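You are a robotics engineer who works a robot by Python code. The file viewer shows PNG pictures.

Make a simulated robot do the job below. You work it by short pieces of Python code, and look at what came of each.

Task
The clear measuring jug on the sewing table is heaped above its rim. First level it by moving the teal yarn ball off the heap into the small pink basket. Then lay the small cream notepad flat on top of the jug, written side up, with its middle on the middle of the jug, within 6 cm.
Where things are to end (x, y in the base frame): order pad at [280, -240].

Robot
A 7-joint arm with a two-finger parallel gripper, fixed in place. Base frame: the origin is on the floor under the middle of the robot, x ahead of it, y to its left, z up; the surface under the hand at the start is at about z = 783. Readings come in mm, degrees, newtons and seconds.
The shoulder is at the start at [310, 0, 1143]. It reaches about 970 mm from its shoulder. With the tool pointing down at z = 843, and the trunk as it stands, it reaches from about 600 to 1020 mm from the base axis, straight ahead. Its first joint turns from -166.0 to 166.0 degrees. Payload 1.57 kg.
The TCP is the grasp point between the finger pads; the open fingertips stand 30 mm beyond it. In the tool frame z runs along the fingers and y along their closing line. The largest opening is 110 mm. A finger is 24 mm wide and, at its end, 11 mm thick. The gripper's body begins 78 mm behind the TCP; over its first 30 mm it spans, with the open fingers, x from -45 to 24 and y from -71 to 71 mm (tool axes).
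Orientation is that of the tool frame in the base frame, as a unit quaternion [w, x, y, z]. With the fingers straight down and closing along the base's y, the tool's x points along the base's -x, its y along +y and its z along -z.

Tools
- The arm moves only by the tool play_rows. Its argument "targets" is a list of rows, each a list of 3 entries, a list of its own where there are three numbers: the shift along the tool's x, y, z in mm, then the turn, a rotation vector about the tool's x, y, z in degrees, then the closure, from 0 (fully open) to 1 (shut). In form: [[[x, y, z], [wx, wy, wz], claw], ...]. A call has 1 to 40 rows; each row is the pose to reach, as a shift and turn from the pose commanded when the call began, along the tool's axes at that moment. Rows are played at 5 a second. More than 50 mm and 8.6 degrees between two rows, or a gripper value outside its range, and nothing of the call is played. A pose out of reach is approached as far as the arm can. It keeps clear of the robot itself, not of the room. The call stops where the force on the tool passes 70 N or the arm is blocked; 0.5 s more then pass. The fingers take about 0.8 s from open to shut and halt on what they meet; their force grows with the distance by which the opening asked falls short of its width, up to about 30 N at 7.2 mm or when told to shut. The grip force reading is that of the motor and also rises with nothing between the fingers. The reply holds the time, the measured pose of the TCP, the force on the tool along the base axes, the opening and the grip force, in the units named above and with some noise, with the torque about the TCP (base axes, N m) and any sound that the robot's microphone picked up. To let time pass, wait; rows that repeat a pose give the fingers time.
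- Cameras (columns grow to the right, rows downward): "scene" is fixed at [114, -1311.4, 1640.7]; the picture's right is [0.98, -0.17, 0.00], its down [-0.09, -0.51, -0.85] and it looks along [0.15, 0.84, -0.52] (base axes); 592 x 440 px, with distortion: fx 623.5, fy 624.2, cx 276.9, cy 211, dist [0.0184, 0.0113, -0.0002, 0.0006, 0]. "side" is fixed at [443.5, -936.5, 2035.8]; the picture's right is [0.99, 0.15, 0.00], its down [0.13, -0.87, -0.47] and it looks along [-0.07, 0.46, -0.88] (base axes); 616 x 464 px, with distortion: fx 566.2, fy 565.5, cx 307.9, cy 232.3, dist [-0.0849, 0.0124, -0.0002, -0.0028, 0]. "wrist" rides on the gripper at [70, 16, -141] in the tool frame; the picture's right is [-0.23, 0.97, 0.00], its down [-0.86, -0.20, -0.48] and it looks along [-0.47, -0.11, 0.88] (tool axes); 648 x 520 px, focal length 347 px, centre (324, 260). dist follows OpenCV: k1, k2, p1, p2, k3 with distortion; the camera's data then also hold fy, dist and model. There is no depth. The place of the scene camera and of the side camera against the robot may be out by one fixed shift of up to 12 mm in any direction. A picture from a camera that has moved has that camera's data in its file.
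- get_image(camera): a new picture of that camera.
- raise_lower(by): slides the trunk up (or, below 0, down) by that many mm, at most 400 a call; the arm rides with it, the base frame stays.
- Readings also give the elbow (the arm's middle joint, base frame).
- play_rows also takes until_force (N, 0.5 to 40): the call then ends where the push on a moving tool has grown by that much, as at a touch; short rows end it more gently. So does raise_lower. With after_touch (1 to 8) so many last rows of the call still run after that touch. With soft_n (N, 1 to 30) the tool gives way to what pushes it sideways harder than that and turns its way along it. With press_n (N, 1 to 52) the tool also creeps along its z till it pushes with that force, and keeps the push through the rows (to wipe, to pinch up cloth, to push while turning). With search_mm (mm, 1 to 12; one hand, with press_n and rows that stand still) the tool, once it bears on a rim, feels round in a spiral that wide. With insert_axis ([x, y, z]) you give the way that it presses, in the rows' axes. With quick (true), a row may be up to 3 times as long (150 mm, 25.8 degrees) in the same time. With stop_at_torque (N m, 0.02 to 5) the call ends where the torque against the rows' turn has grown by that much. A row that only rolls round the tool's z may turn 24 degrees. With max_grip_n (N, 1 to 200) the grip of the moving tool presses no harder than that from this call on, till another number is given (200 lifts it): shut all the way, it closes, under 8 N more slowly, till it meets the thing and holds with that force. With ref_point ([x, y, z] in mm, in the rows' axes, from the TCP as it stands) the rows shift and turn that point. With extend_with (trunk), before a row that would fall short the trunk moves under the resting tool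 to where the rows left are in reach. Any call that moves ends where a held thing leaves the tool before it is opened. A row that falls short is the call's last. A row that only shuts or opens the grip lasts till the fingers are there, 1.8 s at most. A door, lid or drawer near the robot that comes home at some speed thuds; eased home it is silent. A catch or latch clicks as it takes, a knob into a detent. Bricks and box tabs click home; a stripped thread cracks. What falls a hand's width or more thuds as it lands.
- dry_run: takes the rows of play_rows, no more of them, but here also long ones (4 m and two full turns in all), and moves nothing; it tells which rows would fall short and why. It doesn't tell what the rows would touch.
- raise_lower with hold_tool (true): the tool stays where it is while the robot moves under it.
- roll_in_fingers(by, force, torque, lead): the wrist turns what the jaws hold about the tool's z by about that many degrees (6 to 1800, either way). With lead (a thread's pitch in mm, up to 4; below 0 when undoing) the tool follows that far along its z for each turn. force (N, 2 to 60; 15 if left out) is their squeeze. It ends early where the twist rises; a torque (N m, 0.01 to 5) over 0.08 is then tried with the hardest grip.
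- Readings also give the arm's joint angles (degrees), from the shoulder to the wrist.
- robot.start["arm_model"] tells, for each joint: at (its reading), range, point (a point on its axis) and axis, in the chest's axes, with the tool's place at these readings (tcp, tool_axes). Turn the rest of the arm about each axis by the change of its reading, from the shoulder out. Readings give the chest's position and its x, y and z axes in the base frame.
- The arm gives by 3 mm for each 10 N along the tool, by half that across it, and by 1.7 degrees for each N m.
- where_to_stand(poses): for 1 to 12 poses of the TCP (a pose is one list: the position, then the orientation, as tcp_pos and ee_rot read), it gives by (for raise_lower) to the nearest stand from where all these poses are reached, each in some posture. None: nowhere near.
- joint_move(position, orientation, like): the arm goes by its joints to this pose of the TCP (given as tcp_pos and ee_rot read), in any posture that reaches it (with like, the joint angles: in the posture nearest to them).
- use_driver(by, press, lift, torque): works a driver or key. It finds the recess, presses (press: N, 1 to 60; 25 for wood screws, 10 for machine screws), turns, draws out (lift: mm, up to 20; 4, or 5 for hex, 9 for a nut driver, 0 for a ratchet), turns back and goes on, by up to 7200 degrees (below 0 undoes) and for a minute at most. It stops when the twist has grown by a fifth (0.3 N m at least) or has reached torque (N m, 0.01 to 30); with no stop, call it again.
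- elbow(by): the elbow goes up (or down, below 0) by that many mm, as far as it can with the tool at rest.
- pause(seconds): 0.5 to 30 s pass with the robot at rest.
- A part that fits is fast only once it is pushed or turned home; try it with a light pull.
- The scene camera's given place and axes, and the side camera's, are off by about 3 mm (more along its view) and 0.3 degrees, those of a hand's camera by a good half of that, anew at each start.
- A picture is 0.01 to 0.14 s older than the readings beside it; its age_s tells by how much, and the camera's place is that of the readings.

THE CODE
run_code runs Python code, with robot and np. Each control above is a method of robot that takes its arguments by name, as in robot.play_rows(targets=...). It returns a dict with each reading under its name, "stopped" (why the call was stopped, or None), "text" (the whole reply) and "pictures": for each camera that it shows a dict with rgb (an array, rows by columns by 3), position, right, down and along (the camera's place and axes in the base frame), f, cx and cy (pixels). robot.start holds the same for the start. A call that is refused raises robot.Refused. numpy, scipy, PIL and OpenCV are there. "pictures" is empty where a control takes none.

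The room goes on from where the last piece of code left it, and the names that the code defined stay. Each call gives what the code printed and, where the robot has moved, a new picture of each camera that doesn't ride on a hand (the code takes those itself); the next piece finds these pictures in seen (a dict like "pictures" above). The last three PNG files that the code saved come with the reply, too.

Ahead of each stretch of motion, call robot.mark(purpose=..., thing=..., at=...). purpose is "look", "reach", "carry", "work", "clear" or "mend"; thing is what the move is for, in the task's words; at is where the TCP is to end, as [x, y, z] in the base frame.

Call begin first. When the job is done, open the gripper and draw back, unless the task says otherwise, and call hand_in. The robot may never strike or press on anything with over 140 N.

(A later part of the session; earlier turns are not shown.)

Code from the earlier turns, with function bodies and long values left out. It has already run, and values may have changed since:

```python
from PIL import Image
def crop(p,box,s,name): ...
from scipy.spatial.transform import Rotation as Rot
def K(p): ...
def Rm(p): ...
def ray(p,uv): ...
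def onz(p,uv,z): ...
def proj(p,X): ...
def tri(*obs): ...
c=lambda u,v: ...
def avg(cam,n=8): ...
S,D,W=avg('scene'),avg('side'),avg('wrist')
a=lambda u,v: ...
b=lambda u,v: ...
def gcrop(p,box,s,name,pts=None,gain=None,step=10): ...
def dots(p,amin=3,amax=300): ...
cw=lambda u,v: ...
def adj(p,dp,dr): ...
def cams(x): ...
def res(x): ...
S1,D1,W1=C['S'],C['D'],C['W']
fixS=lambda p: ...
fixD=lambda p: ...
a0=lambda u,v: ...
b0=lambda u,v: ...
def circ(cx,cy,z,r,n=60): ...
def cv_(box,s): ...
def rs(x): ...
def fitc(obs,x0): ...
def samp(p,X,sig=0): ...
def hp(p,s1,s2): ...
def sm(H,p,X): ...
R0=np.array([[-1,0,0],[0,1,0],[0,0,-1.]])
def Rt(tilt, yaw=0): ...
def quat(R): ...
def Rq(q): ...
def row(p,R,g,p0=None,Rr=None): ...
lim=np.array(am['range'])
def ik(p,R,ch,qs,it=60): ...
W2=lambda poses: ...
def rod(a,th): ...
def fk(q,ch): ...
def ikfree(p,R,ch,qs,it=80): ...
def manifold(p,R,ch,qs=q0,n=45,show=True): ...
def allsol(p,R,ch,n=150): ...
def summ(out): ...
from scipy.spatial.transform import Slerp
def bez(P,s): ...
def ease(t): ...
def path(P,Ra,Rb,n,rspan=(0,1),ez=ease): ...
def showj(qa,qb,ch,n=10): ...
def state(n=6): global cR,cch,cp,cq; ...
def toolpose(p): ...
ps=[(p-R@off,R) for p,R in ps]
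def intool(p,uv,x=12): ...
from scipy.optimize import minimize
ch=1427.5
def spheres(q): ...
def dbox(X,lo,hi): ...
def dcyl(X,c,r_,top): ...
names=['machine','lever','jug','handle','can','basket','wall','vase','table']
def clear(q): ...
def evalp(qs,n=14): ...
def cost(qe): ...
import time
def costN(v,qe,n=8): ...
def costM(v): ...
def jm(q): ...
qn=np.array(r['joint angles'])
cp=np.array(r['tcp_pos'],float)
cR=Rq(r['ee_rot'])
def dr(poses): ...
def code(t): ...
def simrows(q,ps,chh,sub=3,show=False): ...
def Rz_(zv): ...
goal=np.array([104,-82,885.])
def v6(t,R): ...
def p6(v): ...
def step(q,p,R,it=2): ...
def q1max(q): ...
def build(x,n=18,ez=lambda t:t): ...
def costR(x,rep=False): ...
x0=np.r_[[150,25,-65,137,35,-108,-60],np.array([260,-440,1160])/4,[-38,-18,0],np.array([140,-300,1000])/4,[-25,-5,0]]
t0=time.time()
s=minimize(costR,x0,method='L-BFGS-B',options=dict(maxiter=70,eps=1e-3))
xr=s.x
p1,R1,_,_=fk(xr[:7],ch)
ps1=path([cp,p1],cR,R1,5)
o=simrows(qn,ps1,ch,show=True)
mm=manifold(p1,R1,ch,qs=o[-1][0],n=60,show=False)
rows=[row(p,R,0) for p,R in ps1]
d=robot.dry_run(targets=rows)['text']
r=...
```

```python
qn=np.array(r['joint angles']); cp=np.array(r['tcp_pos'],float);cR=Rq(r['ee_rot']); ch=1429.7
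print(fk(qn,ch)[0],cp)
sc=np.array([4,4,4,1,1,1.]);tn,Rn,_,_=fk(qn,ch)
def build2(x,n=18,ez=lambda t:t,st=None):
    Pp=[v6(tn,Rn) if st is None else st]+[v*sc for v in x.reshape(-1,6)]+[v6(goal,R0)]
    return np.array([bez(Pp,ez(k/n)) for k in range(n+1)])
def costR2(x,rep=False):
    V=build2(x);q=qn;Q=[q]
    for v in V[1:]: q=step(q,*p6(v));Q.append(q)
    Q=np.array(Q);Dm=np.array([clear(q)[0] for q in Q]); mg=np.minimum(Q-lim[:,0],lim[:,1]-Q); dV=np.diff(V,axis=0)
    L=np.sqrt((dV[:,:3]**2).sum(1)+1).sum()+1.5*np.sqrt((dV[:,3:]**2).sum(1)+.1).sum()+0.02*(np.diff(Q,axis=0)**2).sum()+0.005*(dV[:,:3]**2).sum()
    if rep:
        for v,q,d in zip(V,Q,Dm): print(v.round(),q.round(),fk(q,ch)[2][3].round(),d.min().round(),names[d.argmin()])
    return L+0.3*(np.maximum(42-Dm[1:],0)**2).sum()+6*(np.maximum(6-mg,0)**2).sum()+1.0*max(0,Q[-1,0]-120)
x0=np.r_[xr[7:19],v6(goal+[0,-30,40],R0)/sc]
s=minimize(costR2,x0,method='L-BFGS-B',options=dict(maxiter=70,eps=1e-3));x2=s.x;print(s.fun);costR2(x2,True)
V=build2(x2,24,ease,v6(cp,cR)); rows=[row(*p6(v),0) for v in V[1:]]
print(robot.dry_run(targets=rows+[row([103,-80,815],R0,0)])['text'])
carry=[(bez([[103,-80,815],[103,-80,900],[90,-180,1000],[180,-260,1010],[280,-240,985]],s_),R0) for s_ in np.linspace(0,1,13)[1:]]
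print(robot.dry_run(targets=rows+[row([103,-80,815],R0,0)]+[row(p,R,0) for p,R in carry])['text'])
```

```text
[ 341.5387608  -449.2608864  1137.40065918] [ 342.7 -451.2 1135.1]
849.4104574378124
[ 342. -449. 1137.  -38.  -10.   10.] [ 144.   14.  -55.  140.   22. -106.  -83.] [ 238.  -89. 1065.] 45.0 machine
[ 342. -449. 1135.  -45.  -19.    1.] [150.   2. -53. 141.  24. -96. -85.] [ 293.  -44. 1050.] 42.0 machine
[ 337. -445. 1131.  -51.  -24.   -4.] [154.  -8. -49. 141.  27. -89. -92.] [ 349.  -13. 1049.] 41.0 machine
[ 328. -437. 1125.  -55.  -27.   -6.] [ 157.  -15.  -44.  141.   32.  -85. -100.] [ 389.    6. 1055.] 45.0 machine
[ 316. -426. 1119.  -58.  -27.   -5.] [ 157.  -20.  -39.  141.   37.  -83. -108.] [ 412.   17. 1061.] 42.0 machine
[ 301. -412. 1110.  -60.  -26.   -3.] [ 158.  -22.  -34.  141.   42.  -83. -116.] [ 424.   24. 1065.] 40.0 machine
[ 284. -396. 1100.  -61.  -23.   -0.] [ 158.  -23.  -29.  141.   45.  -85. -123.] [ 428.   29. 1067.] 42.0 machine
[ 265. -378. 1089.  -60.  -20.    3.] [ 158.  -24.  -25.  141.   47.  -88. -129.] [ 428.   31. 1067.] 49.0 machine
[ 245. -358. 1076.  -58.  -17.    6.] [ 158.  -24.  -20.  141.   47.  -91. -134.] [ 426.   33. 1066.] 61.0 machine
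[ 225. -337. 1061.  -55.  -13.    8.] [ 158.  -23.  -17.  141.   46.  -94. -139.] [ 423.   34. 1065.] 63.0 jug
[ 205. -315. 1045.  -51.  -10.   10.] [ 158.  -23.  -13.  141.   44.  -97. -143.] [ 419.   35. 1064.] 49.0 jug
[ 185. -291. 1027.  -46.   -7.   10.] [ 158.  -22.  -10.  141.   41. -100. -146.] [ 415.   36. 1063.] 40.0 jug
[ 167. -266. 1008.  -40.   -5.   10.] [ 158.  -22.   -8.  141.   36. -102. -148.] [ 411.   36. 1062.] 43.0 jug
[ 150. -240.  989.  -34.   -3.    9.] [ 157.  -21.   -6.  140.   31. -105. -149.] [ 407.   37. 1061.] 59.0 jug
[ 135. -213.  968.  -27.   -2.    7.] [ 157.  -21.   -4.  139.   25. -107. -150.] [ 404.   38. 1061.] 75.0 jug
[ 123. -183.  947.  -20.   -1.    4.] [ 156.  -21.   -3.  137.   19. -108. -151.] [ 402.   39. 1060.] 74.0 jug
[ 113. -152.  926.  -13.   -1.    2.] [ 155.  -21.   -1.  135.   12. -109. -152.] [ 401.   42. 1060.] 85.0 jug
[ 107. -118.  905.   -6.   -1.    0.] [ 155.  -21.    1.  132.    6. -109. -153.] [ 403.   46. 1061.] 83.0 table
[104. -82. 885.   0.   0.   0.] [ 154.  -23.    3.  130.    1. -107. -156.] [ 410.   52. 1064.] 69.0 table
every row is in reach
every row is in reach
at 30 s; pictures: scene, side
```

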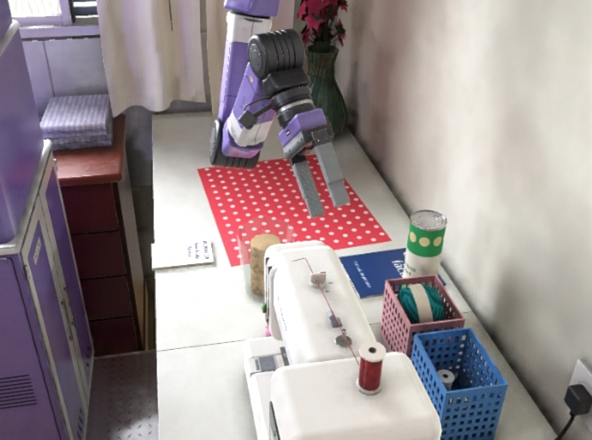

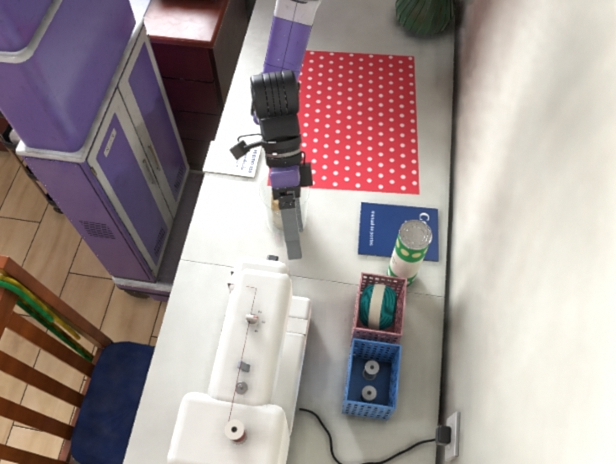

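```python
x3=np.r_[xr[7:19],v6(goal+[0,-8,30],R0)/sc]
V=build2(x3,22,ease,v6(cp,cR)); ps2=[p6(v) for v in V[1:]]; rows=[row(p,R,0) for p,R in ps2]
o=simrows(qn,ps2,ch,show=True)
d=robot.dry_run(targets=rows+[row([103,-80,815],R0,0)])['text'];print(d)
d2=robot.dry_run(targets=rows+[row([103,-80,815],R0,0)]+[row(p,R,0) for p,R in carry])['text'];print(d2)
if 'every row' in d and 'every row' in d2 and min(clear(q)[0].min() for q,e in o)>33:
    robot.mark(purpose='reach',thing='small cream notepad',at=[103.,-80.,815.])
    r=robot.play_rows(targets=rows);print(r['text'])
    Wp=avg('wrist')
    padc=np.array([[32.5,-127.5,790],[173,-127.5,790],[173,-30,790],[32.5,-30,790]])
    padp=np.vstack([np.linspace(padc[i],padc[(i+1)%4],15) for i in range(4)])
    gcrop(Wp,(140,0,540,340),3,'a.png',step=20,pts=padp)
    gcrop(Wp,(140,0,540,340),3,'b.png',step=20,gain=(120,255))
```

```text
[ 329. -446. 1138.] [ 148.   12.  -53.  140.   27. -105.  -87.] el [ 241.  -79. 1062.] err 0.0 clr 47.0 machine
[ 314. -438. 1138.] [ 152.   10.  -51.  140.   32. -105.  -91.] el [ 246.  -67. 1059.] err 0.0 clr 49.0 machine
[ 297. -428. 1136.] [ 155.    7.  -48.  140.   37. -105.  -96.] el [ 255.  -56. 1055.] err 0.0 clr 48.0 machine
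[ 279. -416. 1130.] [ 159.    4.  -46.  140.   41. -106. -102.] el [ 268.  -44. 1052.] err 0.0 clr 44.0 machine
[ 261. -401. 1120.] [ 163.    1.  -43.  140.   43. -107. -108.] el [ 286.  -34. 1049.] err 0.0 clr 40.0 machine
[ 243. -383. 1106.] [ 164.   -3.  -38.  140.   44. -108. -114.] el [ 307.  -25. 1048.] err 0.0 clr 40.0 machine
[ 225. -362. 1089.] [ 164.   -7.  -32.  140.   43. -110. -121.] el [ 328.  -16. 1048.] err 0.0 clr 51.0 machine
[ 209. -339. 1069.] [ 164.  -10.  -27.  140.   42. -111. -127.] el [ 348.   -7. 1049.] err 0.0 clr 71.0 machine
[ 193. -314. 1047.] [ 164.  -14.  -22.  140.   39. -111. -133.] el [ 367.    2. 1051.] err 0.0 clr 57.0 jug
[ 178. -287. 1025.] [ 164.  -16.  -18.  140.   36. -111. -139.] el [ 383.   10. 1054.] err 0.0 clr 43.0 jug
[ 165. -259. 1003.] [ 164.  -19.  -14.  140.   32. -110. -144.] el [ 398.   16. 1058.] err 0.0 clr 42.0 jug
[ 153. -231.  982.] [ 164.  -21.  -11.  139.   28. -109. -148.] el [ 409.   21. 1061.] err 0.0 clr 57.0 jug
[ 142. -203.  963.] [ 164.  -22.   -8.  139.   24. -109. -151.] el [ 416.   26. 1063.] err 0.0 clr 66.0 jug
[ 132. -178.  946.] [ 163.  -23.   -6.  138.   19. -108. -153.] el [ 421.   30. 1065.] err 0.0 clr 65.0 jug
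[ 125. -154.  932.] [ 162.  -23.   -5.  137.   14. -108. -155.] el [ 422.   33. 1065.] err 0.0 clr 74.0 jug
[ 118. -134.  920.] [ 162.  -23.   -4.  136.   10. -108. -156.] el [ 422.   35. 1065.] err 0.0 clr 85.0 jug
[ 113. -117.  911.] [ 161.  -23.   -3.  134.    7. -108. -157.] el [ 420.   37. 1065.] err 0.0 clr 87.0 table
[ 109. -103.  903.] [ 160.  -23.   -2.  133.    4. -108. -158.] el [ 418.   38. 1064.] err 0.0 clr 82.0 table
[107. -94. 897.] [ 160.  -23.   -2.  132.    2. -108. -158.] el [ 416.   38. 1064.] err 0.0 clr 78.0 table
[105. -87. 892.] [ 160.  -23.   -1.  131.    0. -108. -158.] el [ 415.   39. 1064.] err 0.0 clr 75.0 table
[104. -84. 888.] [ 159.  -23.   -1.  130.   -0. -108. -159.] el [ 415.   39. 1064.] err 0.0 clr 72.0 table
[104. -82. 885.] [ 159.  -23.   -1.  130.   -0. -107. -159.] el [ 416.   39. 1064.] err 0.0 clr 69.0 table
every row is in reach
every row is in reach
time_s: 35.4
tcp_pos: [104.9, -79.4, 884.6]
ee_rot: [0.0, 0.002, 1.0, -0.002]
force: [0.7, 0.8, 0.4]
moment: [0.03, -0.01, 0.01]
width: 109.7
gripper_force: 0.1
joint angles: [127.0, -25.6, 21.3, 130.6, 9.6, -106.3, -143.5]
elbow: [380.6, 116.1, 1070.2]
joints allow a turn about the tool's z of: [330.0, -120.0]
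trunk travel left (down, up): [-604.0, 6.0]
chest position: [310.0, -0.4, 1428.8]
chest axes: [[1.0, 0.0, -0.0002], [0.0, 1.0, -0.0003], [0.0002, 0.0003, 1.0]]
at 35 s; pictures: scene, side, a.png, b.png
```

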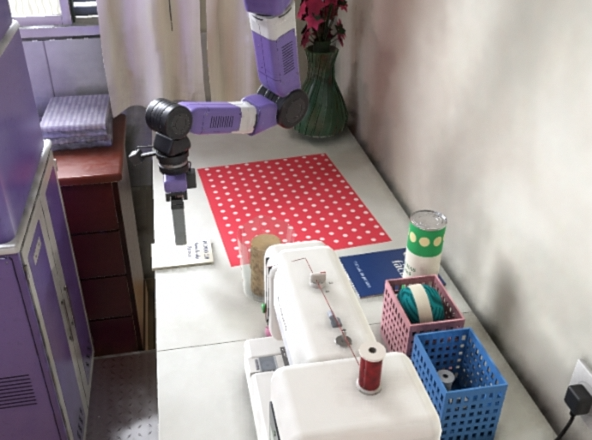

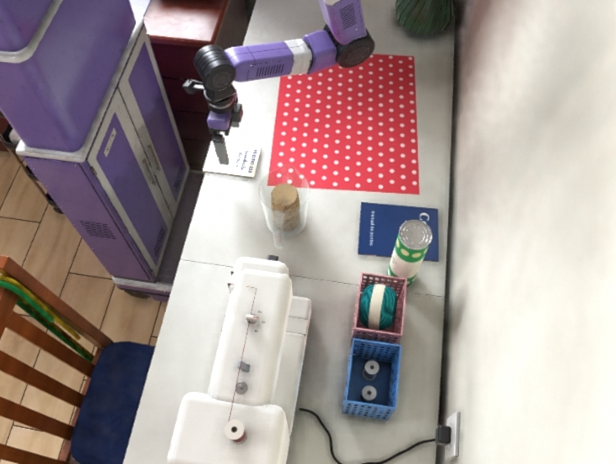

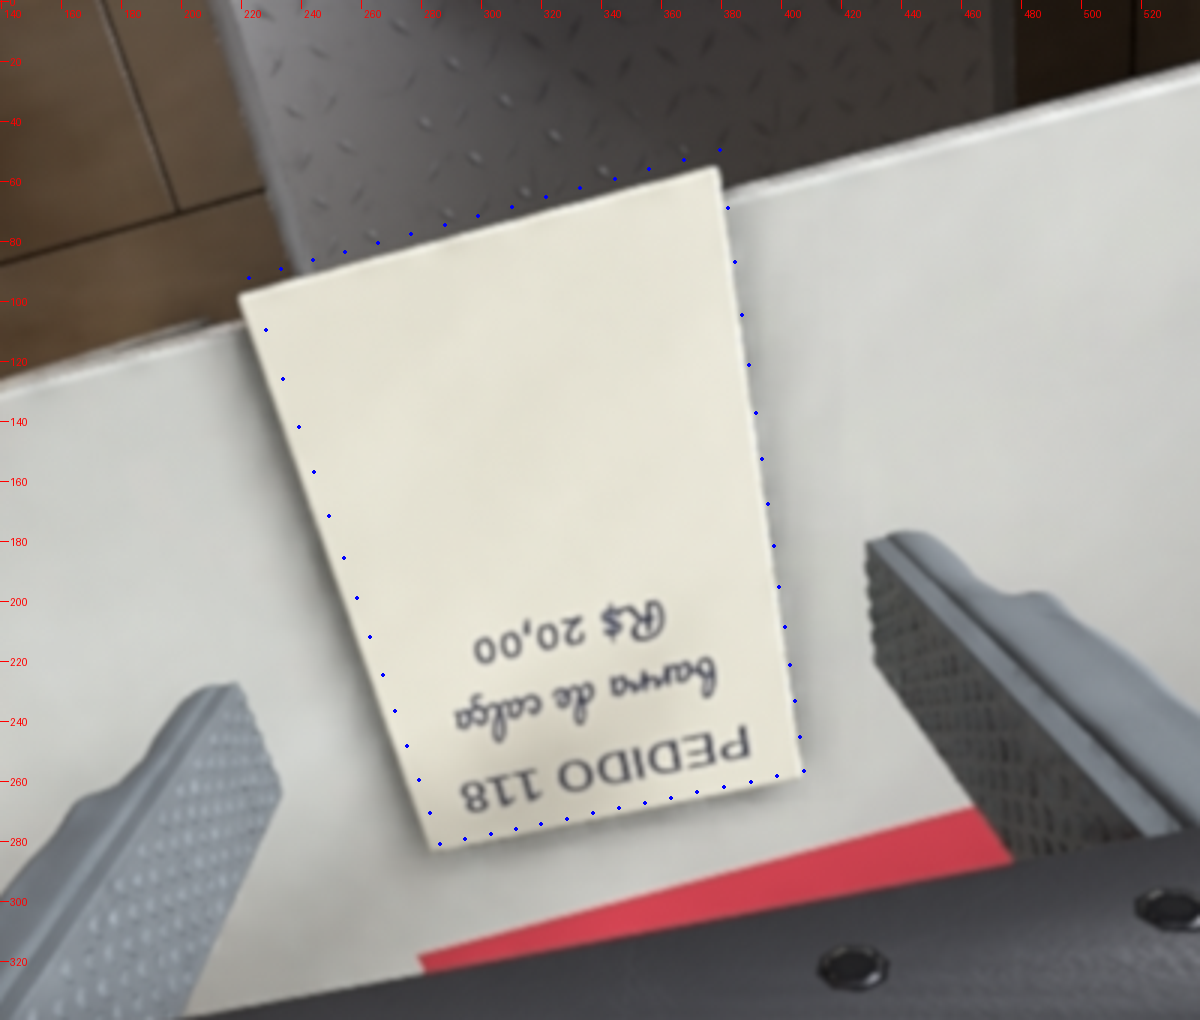

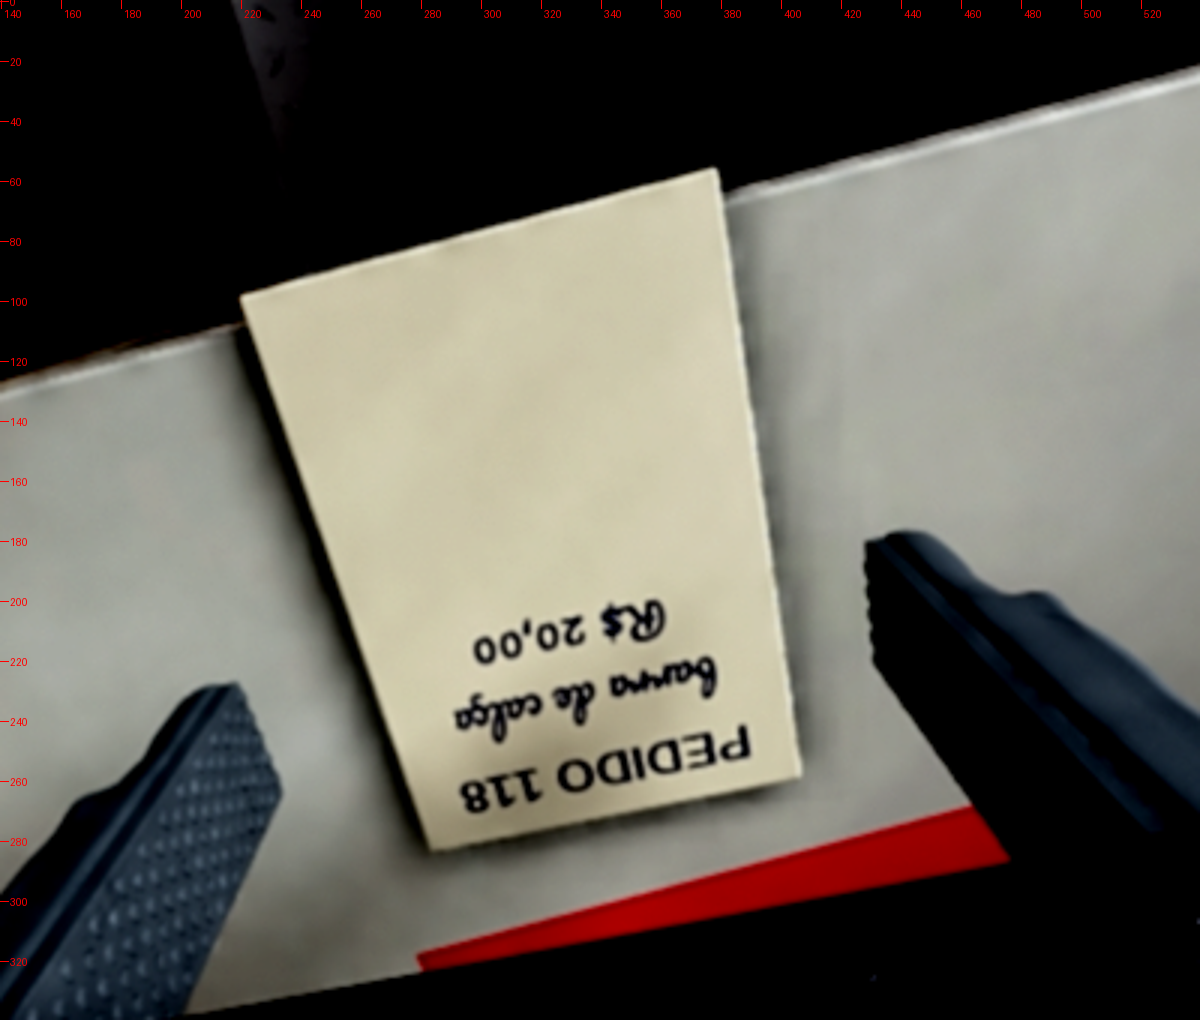

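```python
E=cv_((140,0),3); qn=np.array(r['joint angles']); cp=np.array(r['tcp_pos'],float);cR=Rq(r['ee_rot'])
cs=np.array([onz(Wp,E(*q),791) for q in [(239,295),(430,852),(803,777),(718,166)]]);print(cs.round(1),cs.mean(0),toolpose(Wp)[0],quat(toolpose(Wp)[1]))
print('cloth corner',onz(Wp,E(417,955),783.5),tri((Wp,E(417,955)),(S1,(230.6,266.2))))
A=cv_((140,225),12);B=cv_((190,125),12)
print(tri((Wp,E(239,295)),(S1,A(143,520)),(D1,B(152,552))),tri((Wp,E(430,852)),(S1,A(885,443)),(D1,B(768,622))),tri((Wp,E(718,166)),(S1,A(134,226)),(D1,B(250,190))),sep='\n')
Dj,Sj=fixD(avg('side')),fixS(avg('scene'))
gcrop(Dj,(245,150,325,255),9,'a.png',pts=circ(279.5,-240.3,930.3,59.5),gain=(80,255))
gcrop(Sj,(140,195,230,285),11,'b.png')
```

```text
[[  35.1 -130.3  791. ]
 [ 174.2 -130.7  791. ]
 [ 174.1  -30.7  791. ]
 [  35.   -30.9  791. ]] [104.60425124 -80.6529114  791.        ] [105.26199219 -80.16523338 885.84544424] [-0.0011291518348155972, 0.0005922440395732532, 0.9999942921809807, -0.0031288765701164858]
cloth corner [ 212.03274428 -146.67008643  783.5       ] (array([ 211.6, -146.6,  783.9]), [array([-0.1, -0.2]), array([ 0.1, -0.1])])
(array([  34.2, -130.4,  791. ]), [array([-0.7, -1.5]), array([ 0.4, -0. ]), array([-0., -0.])])
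(array([ 173.5, -130. ,  791.7]), [array([ 0.4, -0.4]), array([-0. , -0.5]), array([-0. ,  0.5])])
(array([ 33.3, -31.1, 792. ]), [array([-0.5, -3.3]), array([ 0.4, -0.3]), array([0.2, 0.2])])
at 35 s; pictures: a.png, b.png
```

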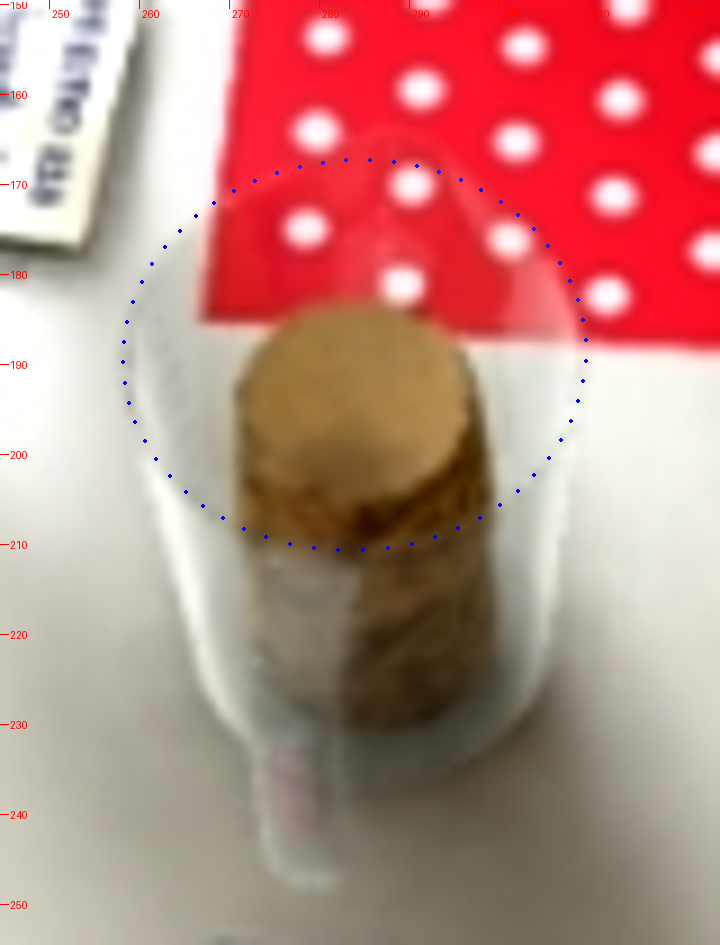

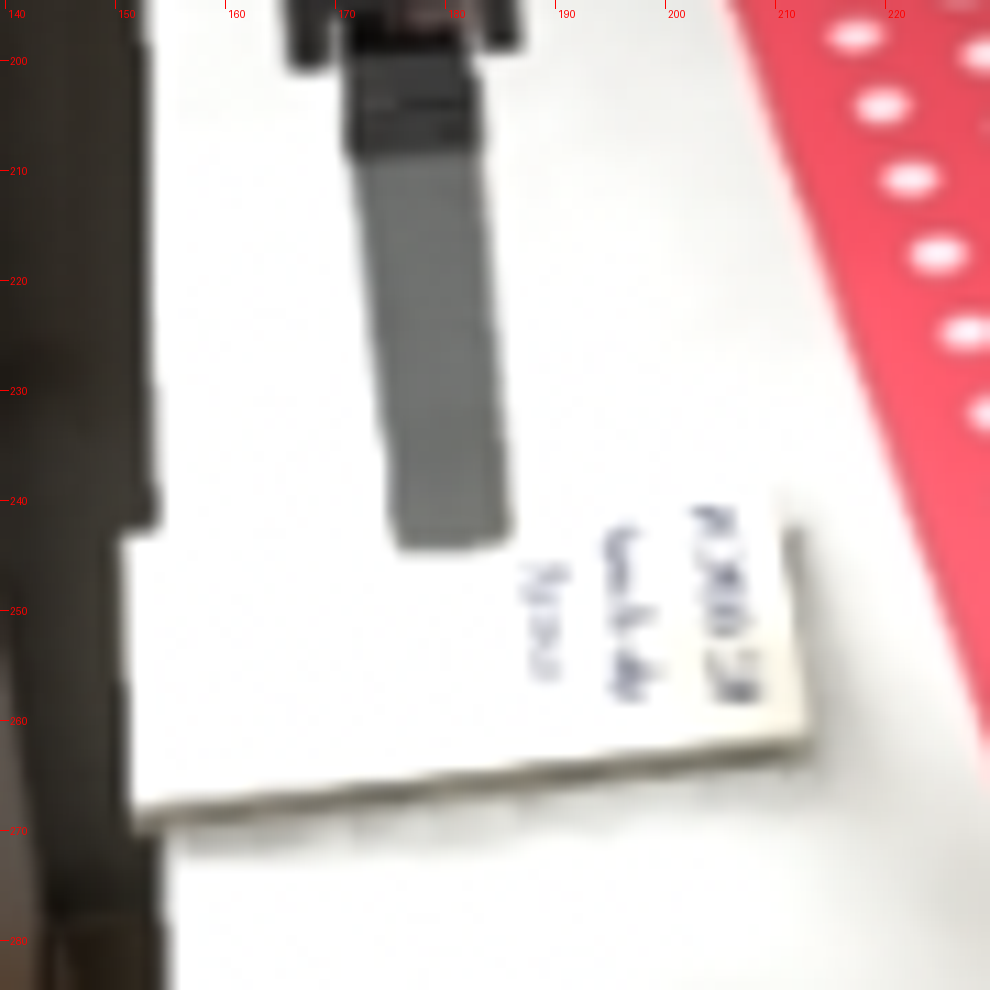

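```python
cp=np.array([105.3,-79.9,885.2]); tg=np.array([104.4,-80.5,814.2])
robot.mark(purpose='reach',thing='small cream notepad',at=[float(v) for v in tg])
rows=[row([tg[0],tg[1],z],R0,0) for z in (868,850,832,820,tg[2])]
r=robot.play_rows(targets=rows,until_force=4);print(r['text'],r['stopped'])
if r['stopped'] is None and r['tcp_pos'][2]<816:
    r=robot.play_rows(targets=[[[0,0,0],[0,0,0],1]],max_grip_n=14);print(r['text'])
Wq=avg('wrist',5);print(toolpose(Wq)[0])
gcrop(Wq,(100,20,560,380),2,'a.png',step=20);gcrop(fixS(avg('scene',5)),(140,215,230,285),11,'b.png')
```

```text
time_s: 38.7
tcp_pos: [106.0, -79.8, 815.1]
ee_rot: [0.002, -0.002, 1.0, 0.003]
force: [0.4, -0.4, -0.1]
moment: [0.04, 0.02, -0.02]
width: 109.7
gripper_force: 0.1
joint angles: [125.8, -26.2, 19.6, 119.2, 8.4, -94.6, -143.2]
elbow: [381.6, 117.5, 1070.2]
joints allow a turn about the tool's z of: [330.0, -160.0]
trunk travel left (down, up): [-604.0, 6.0]
chest position: [310.0, -0.4, 1429.1]
chest axes: [[1.0, 0.0, -0.0002], [0.0, 1.0, -0.0003], [0.0002, 0.0003, 1.0]] None
time_s: 39.9
tcp_pos: [105.7, -79.4, 814.7]
ee_rot: [0.002, -0.002, 1.0, 0.003]
force: [-0.3, 0.0, 0.7]
mean force: [0.14, 0.2, -0.03]
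moment: [-0.01, -0.01, -0.02]
width: 99.6
gripper_force: 11.9
joint angles: [125.7, -26.3, 19.7, 119.2, 8.5, -94.5, -143.3]
elbow: [380.3, 117.0, 1070.7]
joints allow a turn about the tool's z of: [330.0, -160.0]
trunk travel left (down, up): [-604.0, 6.0]
chest position: [310.0, -0.4, 1429.1]
chest axes: [[1.0, 0.0, -0.0002], [0.0, 1.0, -0.0003], [0.0002, 0.0003, 1.0]]
[105.68563348 -81.58975838 816.37418596]
at 40 s; pictures: scene, side, a.png, b.png
```

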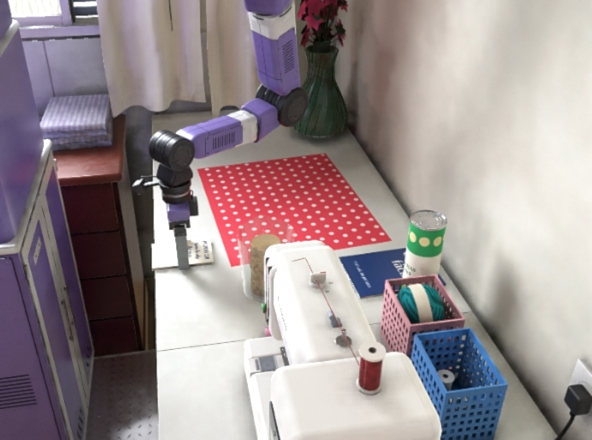

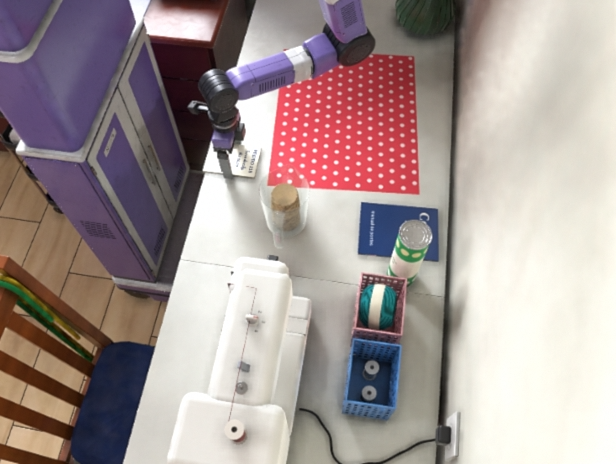

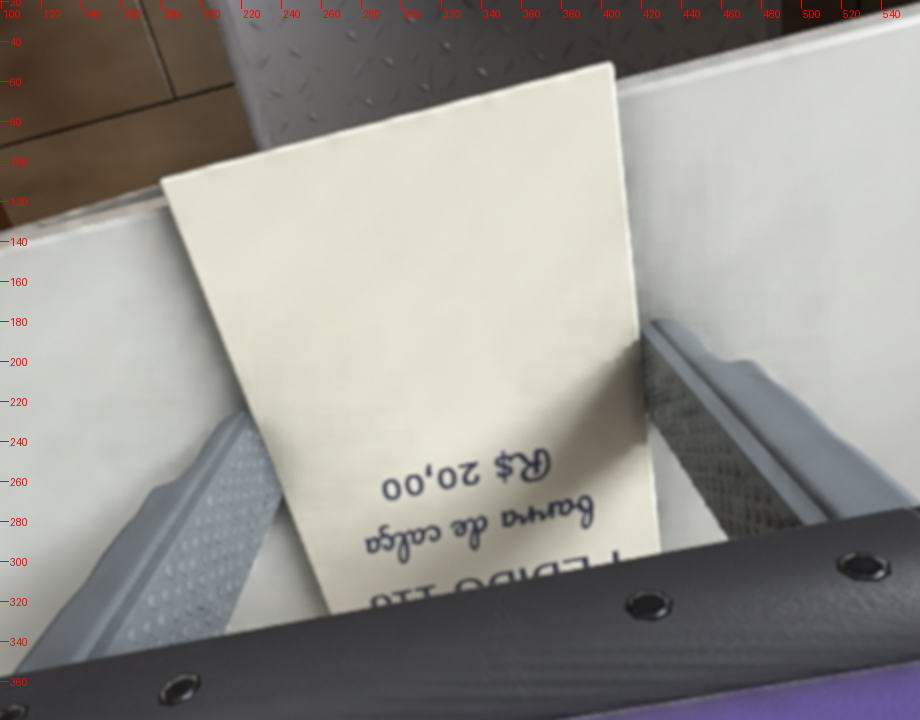

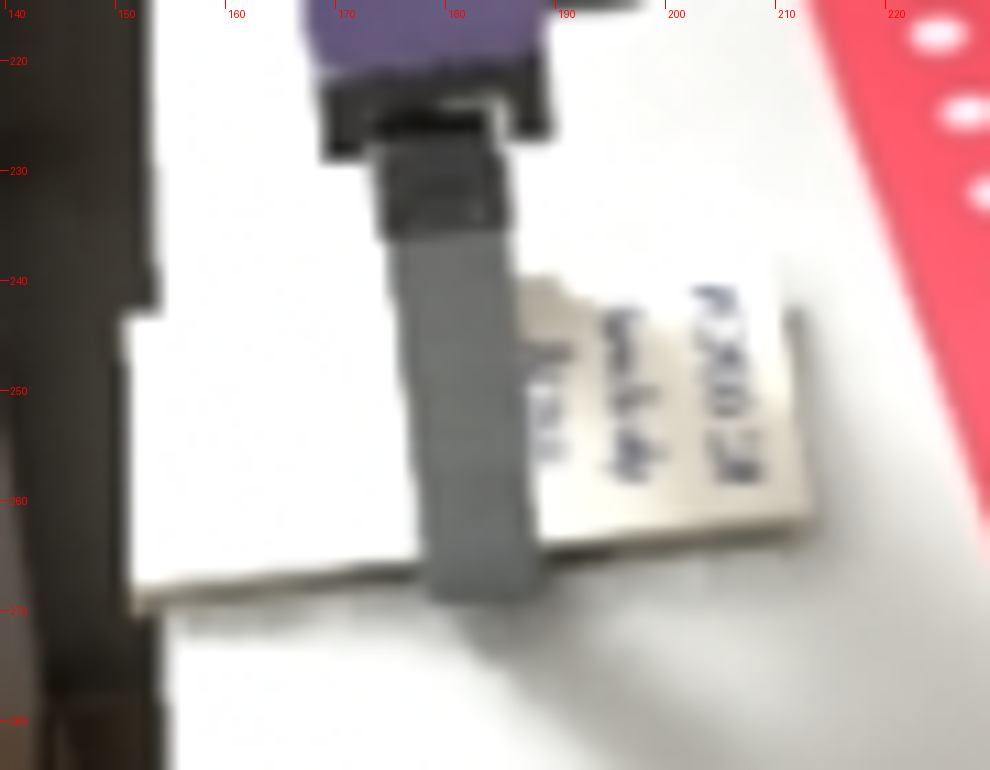

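```python
qn=np.array(r['joint angles']); cp=np.array([105.8,-79.9,815.]);cR=Rq(r['ee_rot'])
ps3=path([cp,cp+[0,0,90],[85,-150,1000],[160,-250,1010],[255,-245,1000],[280.5,-240,984]],cR,R0,34)
def padclr(p):
    gx,gy=np.meshgrid(np.linspace(-70,70,15),np.linspace(-62,62,11));X=np.c_[gx.ravel(),gy.ravel(),np.full(gx.size,-32)]+p
    return dcyl(X,(280,-239),63,931).min()
print([round(padclr(p)) for p,R in ps3])
o=simrows(qn,ps3[2::3],1429.1,show=True)
rows=[row(p,R,1) for p,R in ps3]; d=robot.dry_run(targets=rows+[row([280.5,-240,960],R0,1),row([280.5,-240,1020],R0,0)])['text'];print(d)
if 'every row' in d and min(padclr(p) for p,R in ps3)>15:
    robot.mark(purpose='carry',thing='small cream notepad',at=[280.5,-240.,962.])
    r=robot.play_rows(targets=rows);print(r['text'],r['stopped'])
    Wj,Sj,Dj=avg('wrist',6),fixS(avg('scene',6)),fixD(avg('side',6));print(toolpose(Wj)[0])
    rimc=circ(279.5,-240.3,930.3,59.5)
    gcrop(Wj,(100,20,560,380),2,'a.png',step=20,pts=rimc);gcrop(Sj,(215,170,325,290),8,'b.png',pts=rimc);gcrop(Dj,(235,135,335,255),8,'c.png',pts=rimc)
```

```text
[79, 79, 78, 77, 76, 73, 70, 66, 62, 56, 50, 43, 35, 27, 20, 17, 19, 24, 28, 31, 33, 34, 34, 34, 34, 33, 31, 30, 28, 27, 25, 24, 22, 21]
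[105. -82. 840.] [ 126.  -26.   20.  123.    9.  -99. -143.] el [ 379.  118. 1071.] err 0.0 clr 24.0 table
[105. -91. 872.] [ 126.  -25.   20.  128.    8. -105. -142.] el [ 373.  111. 1068.] err 0.0 clr 57.0 table
[ 106. -108.  908.] [ 125.  -22.   20.  132.    8. -112. -140.] el [ 361.   97. 1062.] err 0.0 clr 92.0 table
[ 113. -134.  942.] [  86.  -27.   43.  136.   20. -115. -118.] el [ 274.  144. 1076.] err 0.0 clr 92.0 jug
[ 129. -165.  969.] [  59.  -34.   56.  138.   31. -115.  -96.] el [ 182.  151. 1101.] err 0.0 clr 73.0 jug
[ 154. -195.  987.] [  43.  -38.   61.  140.   36. -115.  -81.] el [ 127.  124. 1116.] err 0.0 clr 57.0 jug
[ 186. -219.  996.] [  31.  -39.   64.  141.   39. -115.  -70.] el [  97.   88. 1123.] err 0.0 clr 45.0 jug
[ 218. -234.  997.] [  23.  -39.   64.  141.   39. -115.  -61.] el [  85.   57. 1124.] err 0.0 clr 37.0 jug
[ 247. -241.  994.] [  17.  -39.   63.  141.   38. -115.  -55.] el [  84.   35. 1122.] err 0.0 clr 31.0 jug
[ 267. -241.  990.] [  15.  -38.   61.  141.   36. -115.  -52.] el [  89.   25. 1118.] err 0.0 clr 26.0 jug
[ 278. -240.  985.] [  14.  -37.   59.  141.   35. -115.  -51.] el [  93.   22. 1114.] err 0.0 clr 22.0 jug
every row is in reach
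time_s: 47.3
tcp_pos: [278.9, -240.0, 981.0]
ee_rot: [-0.001, 0.003, 1.0, -0.001]
force: [0.6, 0.3, -1.0]
moment: [0.01, 0.0, 0.0]
width: 99.6
gripper_force: 11.6
joint angles: [5.2, -47.3, 59.1, 140.8, 40.9, -106.8, -39.6]
elbow: [41.0, -8.5, 1157.6]
joints allow a turn about the tool's z of: [220.0, -160.0]
trunk travel left (down, up): [-604.0, 6.0]
chest position: [309.4, 0.4, 1428.0]
chest axes: [[1.0, 0.0, 0.0], [0.0, 1.0, 0.0001], [0.0, -0.0001, 1.0]] None
[ 280.10372612 -241.70962816  982.82758992]
at 47 s; pictures: scene, side, a.png, b.png, c.png
```

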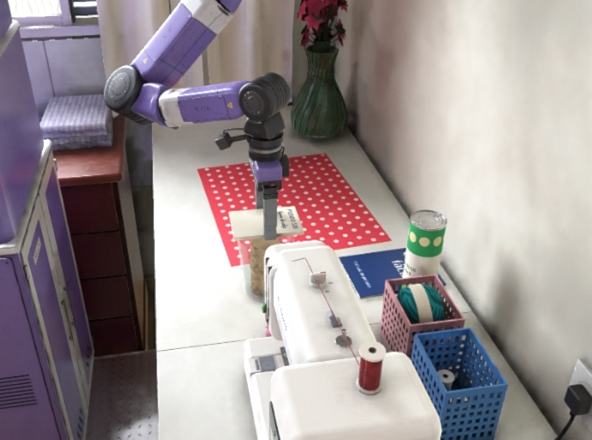

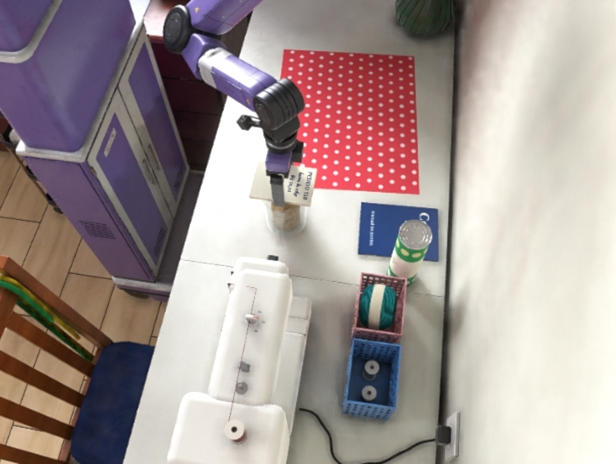

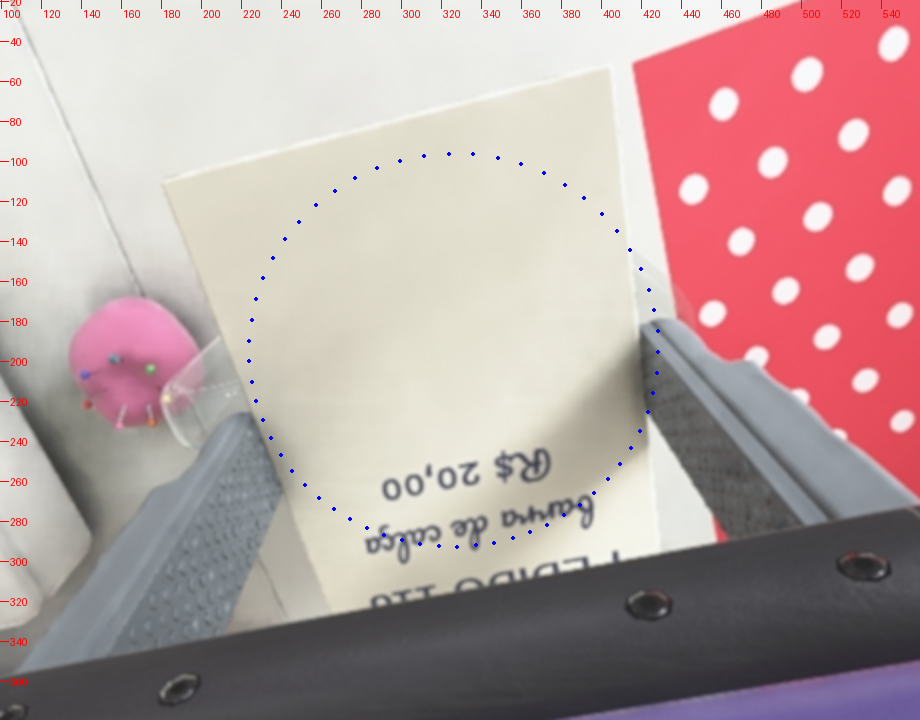

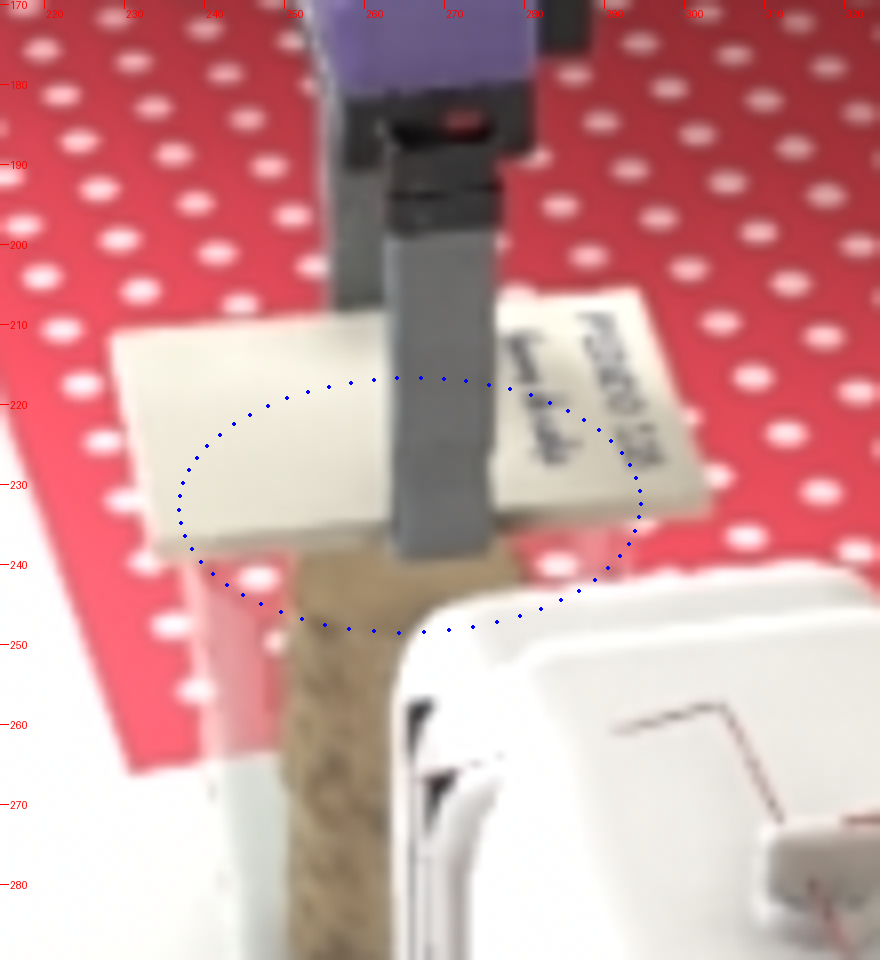

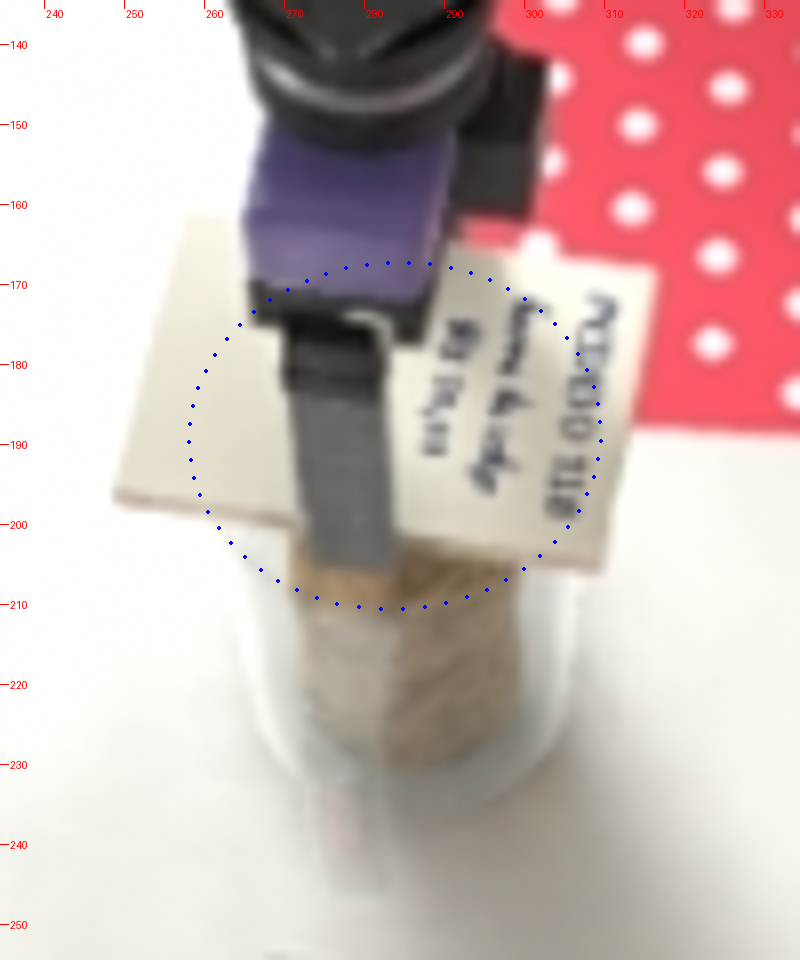

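```python
robot.mark(purpose='carry',thing='small cream notepad',at=[280.5,-240.,962.])
rows=[[[-1.2,0.3,z],[0,0,0],1] for z in (5,10,13.5,16,17.5,18.5,19.5,20.5,21.5,22.5,23.5,24.5)]
r=robot.play_rows(targets=rows,until_force=2);print(r['text'],r['stopped'])
Wj,Sj,Dj=avg('wrist',4),fixS(avg('scene',4)),fixD(avg('side',4))
gcrop(Wj,(100,20,560,380),2,'a.png',step=20,pts=rimc);gcrop(Sj,(215,170,325,290),8,'b.png')
```

```text
time_s: 50.3
tcp_pos: [281.5, -240.4, 959.7]
ee_rot: [0.0, 0.003, 1.0, -0.002]
force: [-0.1, 0.2, 0.2]
moment: [0.04, -0.02, 0.02]
width: 99.6
gripper_force: 11.2
joint angles: [1.1, -53.0, 55.4, 138.2, 41.4, -98.5, -34.5]
elbow: [20.6, -25.2, 1181.9]
joints allow a turn about the tool's z of: [230.0, -160.0]
trunk travel left (down, up): [-604.0, 6.0]
chest position: [309.3, 0.4, 1428.2]
chest axes: [[1.0, 0.0, 0.0], [0.0, 1.0, 0.0001], [0.0, -0.0001, 1.0]]
stopped in row 12: the force on the tool changed by as much as was asked; the commanded pose now lies on the row's line, as far along as the tool got stopped in row 12: the force on the tool changed by as much as was asked; the commanded pose now lies on the row's line, as far along as the tool got
at 50 s; pictures: scene, side, a.png, b.png
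```

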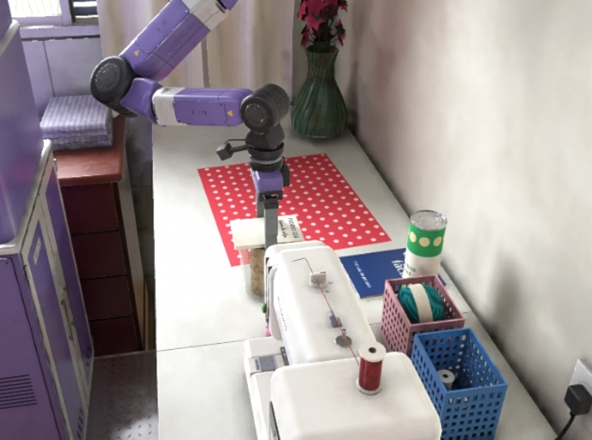

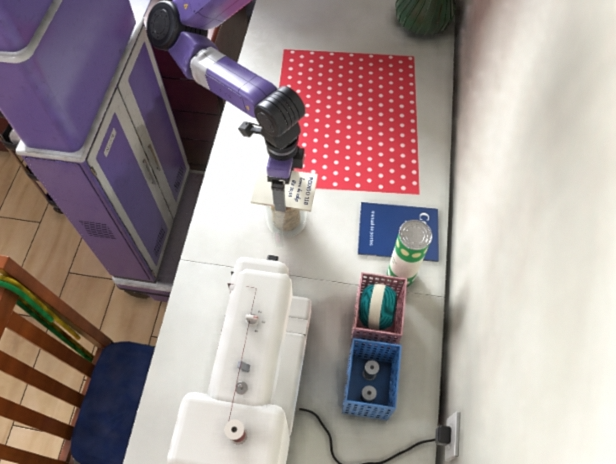

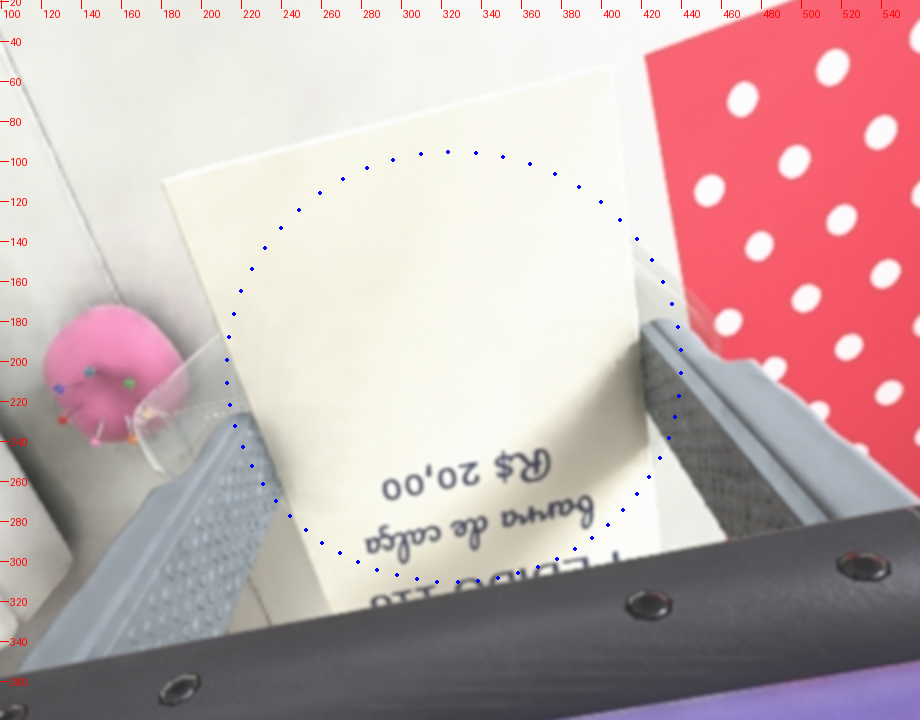

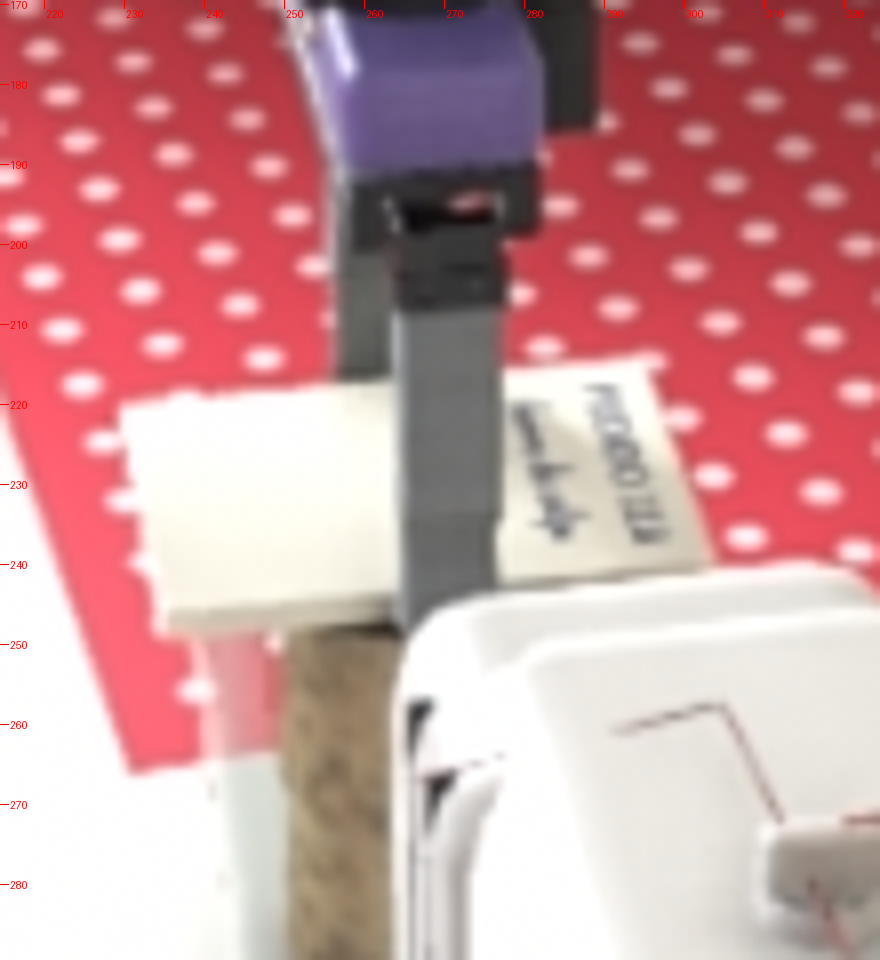

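```python
qn=np.array(r['joint angles']); cp=np.array(r['tcp_pos'],float);cR=Rq(r['ee_rot'])
end=cp+[0,-50,115]
ps4=path([cp,cp+[0,0,35],cp+[0,0,70],end],cR,cR,9)
rows=[[[0,0,0],[0,0,0],0]]+[row(p,R,0) for p,R in ps4]
o=simrows(qn,ps4,1428.5,show=True)
d=robot.dry_run(targets=rows)['text'];print(d)
if 'every row' in d:
    robot.mark(purpose='clear',thing='small cream notepad',at=[float(v) for v in end])
    r=robot.play_rows(targets=rows);print(r['text'],r['stopped'])
    Wj,Sj,Dj=avg('wrist',5),fixS(avg('scene',8)),fixD(avg('side',8))
    gcrop(Wj,(100,0,560,340),2,'a.png',step=20,pts=circ(279.5,-240.3,928,59.5));gcrop(Sj,(215,190,325,310),8,'b.png')
    Image.fromarray(np.vstack([np.hstack([S['rgb'][180:440,140:520],Sj['rgb'][180:440,140:520]]),np.hstack([D['rgb'][130:440,120:500],Dj['rgb'][130:440,120:500]])])).resize((1520,1140),Image.BICUBIC).save('c.png')
```

```text
[ 282. -240.  967.] [  1. -53.  56. 139.  42. -99. -34.] el [  17.  -26. 1183.] err 0.0 clr 4.0 jug
[ 282. -241.  978.] [   1.  -53.   58.  140.   43. -101.  -34.] el [  17.  -29. 1184.] err 0.0 clr 15.0 jug
[ 282. -242.  991.] [  -0.  -53.   60.  141.   45. -103.  -33.] el [  16.  -33. 1185.] err 0.0 clr 28.0 jug
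[ 282. -244. 1006.] [  -1.  -53.   63.  143.   47. -105.  -32.] el [  16.  -40. 1187.] err 0.0 clr 43.0 jug
[ 282. -250. 1021.] [  -3.  -53.   67.  144.   50. -107.  -32.] el [  16.  -49. 1188.] err 0.0 clr 58.0 jug
[ 282. -258. 1037.] [  -5.  -53.   71.  144.   53. -109.  -31.] el [  17.  -62. 1190.] err 0.0 clr 74.0 jug
[ 282. -269. 1052.] [  -8.  -53.   75.  143.   56. -111.  -30.] el [  19.  -77. 1192.] err 0.0 clr 89.0 jug
[ 282. -280. 1065.] [ -11.  -53.   80.  142.   59. -113.  -30.] el [  20.  -92. 1196.] err 0.0 clr 95.0 lever
[ 282. -290. 1075.] [ -13.  -54.   83.  141.   60. -113.  -29.] el [  21. -104. 1200.] err 0.0 clr 97.0 lever
every row is in reach
time_s: 52.9
tcp_pos: [281.7, -289.2, 1074.8]
ee_rot: [0.0, 0.002, 1.0, -0.001]
force: [0.1, 0.0, -1.4]
moment: [0.05, 0.02, -0.01]
width: 110.0
gripper_force: 0.1
joint angles: [-15.3, -66.1, 77.8, 142.0, 65.7, -101.7, -22.5]
elbow: [-15.1, -127.0, 1265.0]
joints allow a turn about the tool's z of: [200.0, -150.0]
trunk travel left (down, up): [-604.0, 6.0]
chest position: [309.3, 0.1, 1427.7]
chest axes: [[1.0, 0.0, 0.0], [0.0, 1.0, 0.0004], [0.0, -0.0004, 1.0]] None
at 53 s; pictures: scene, side, a.png, b.png, c.png
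```

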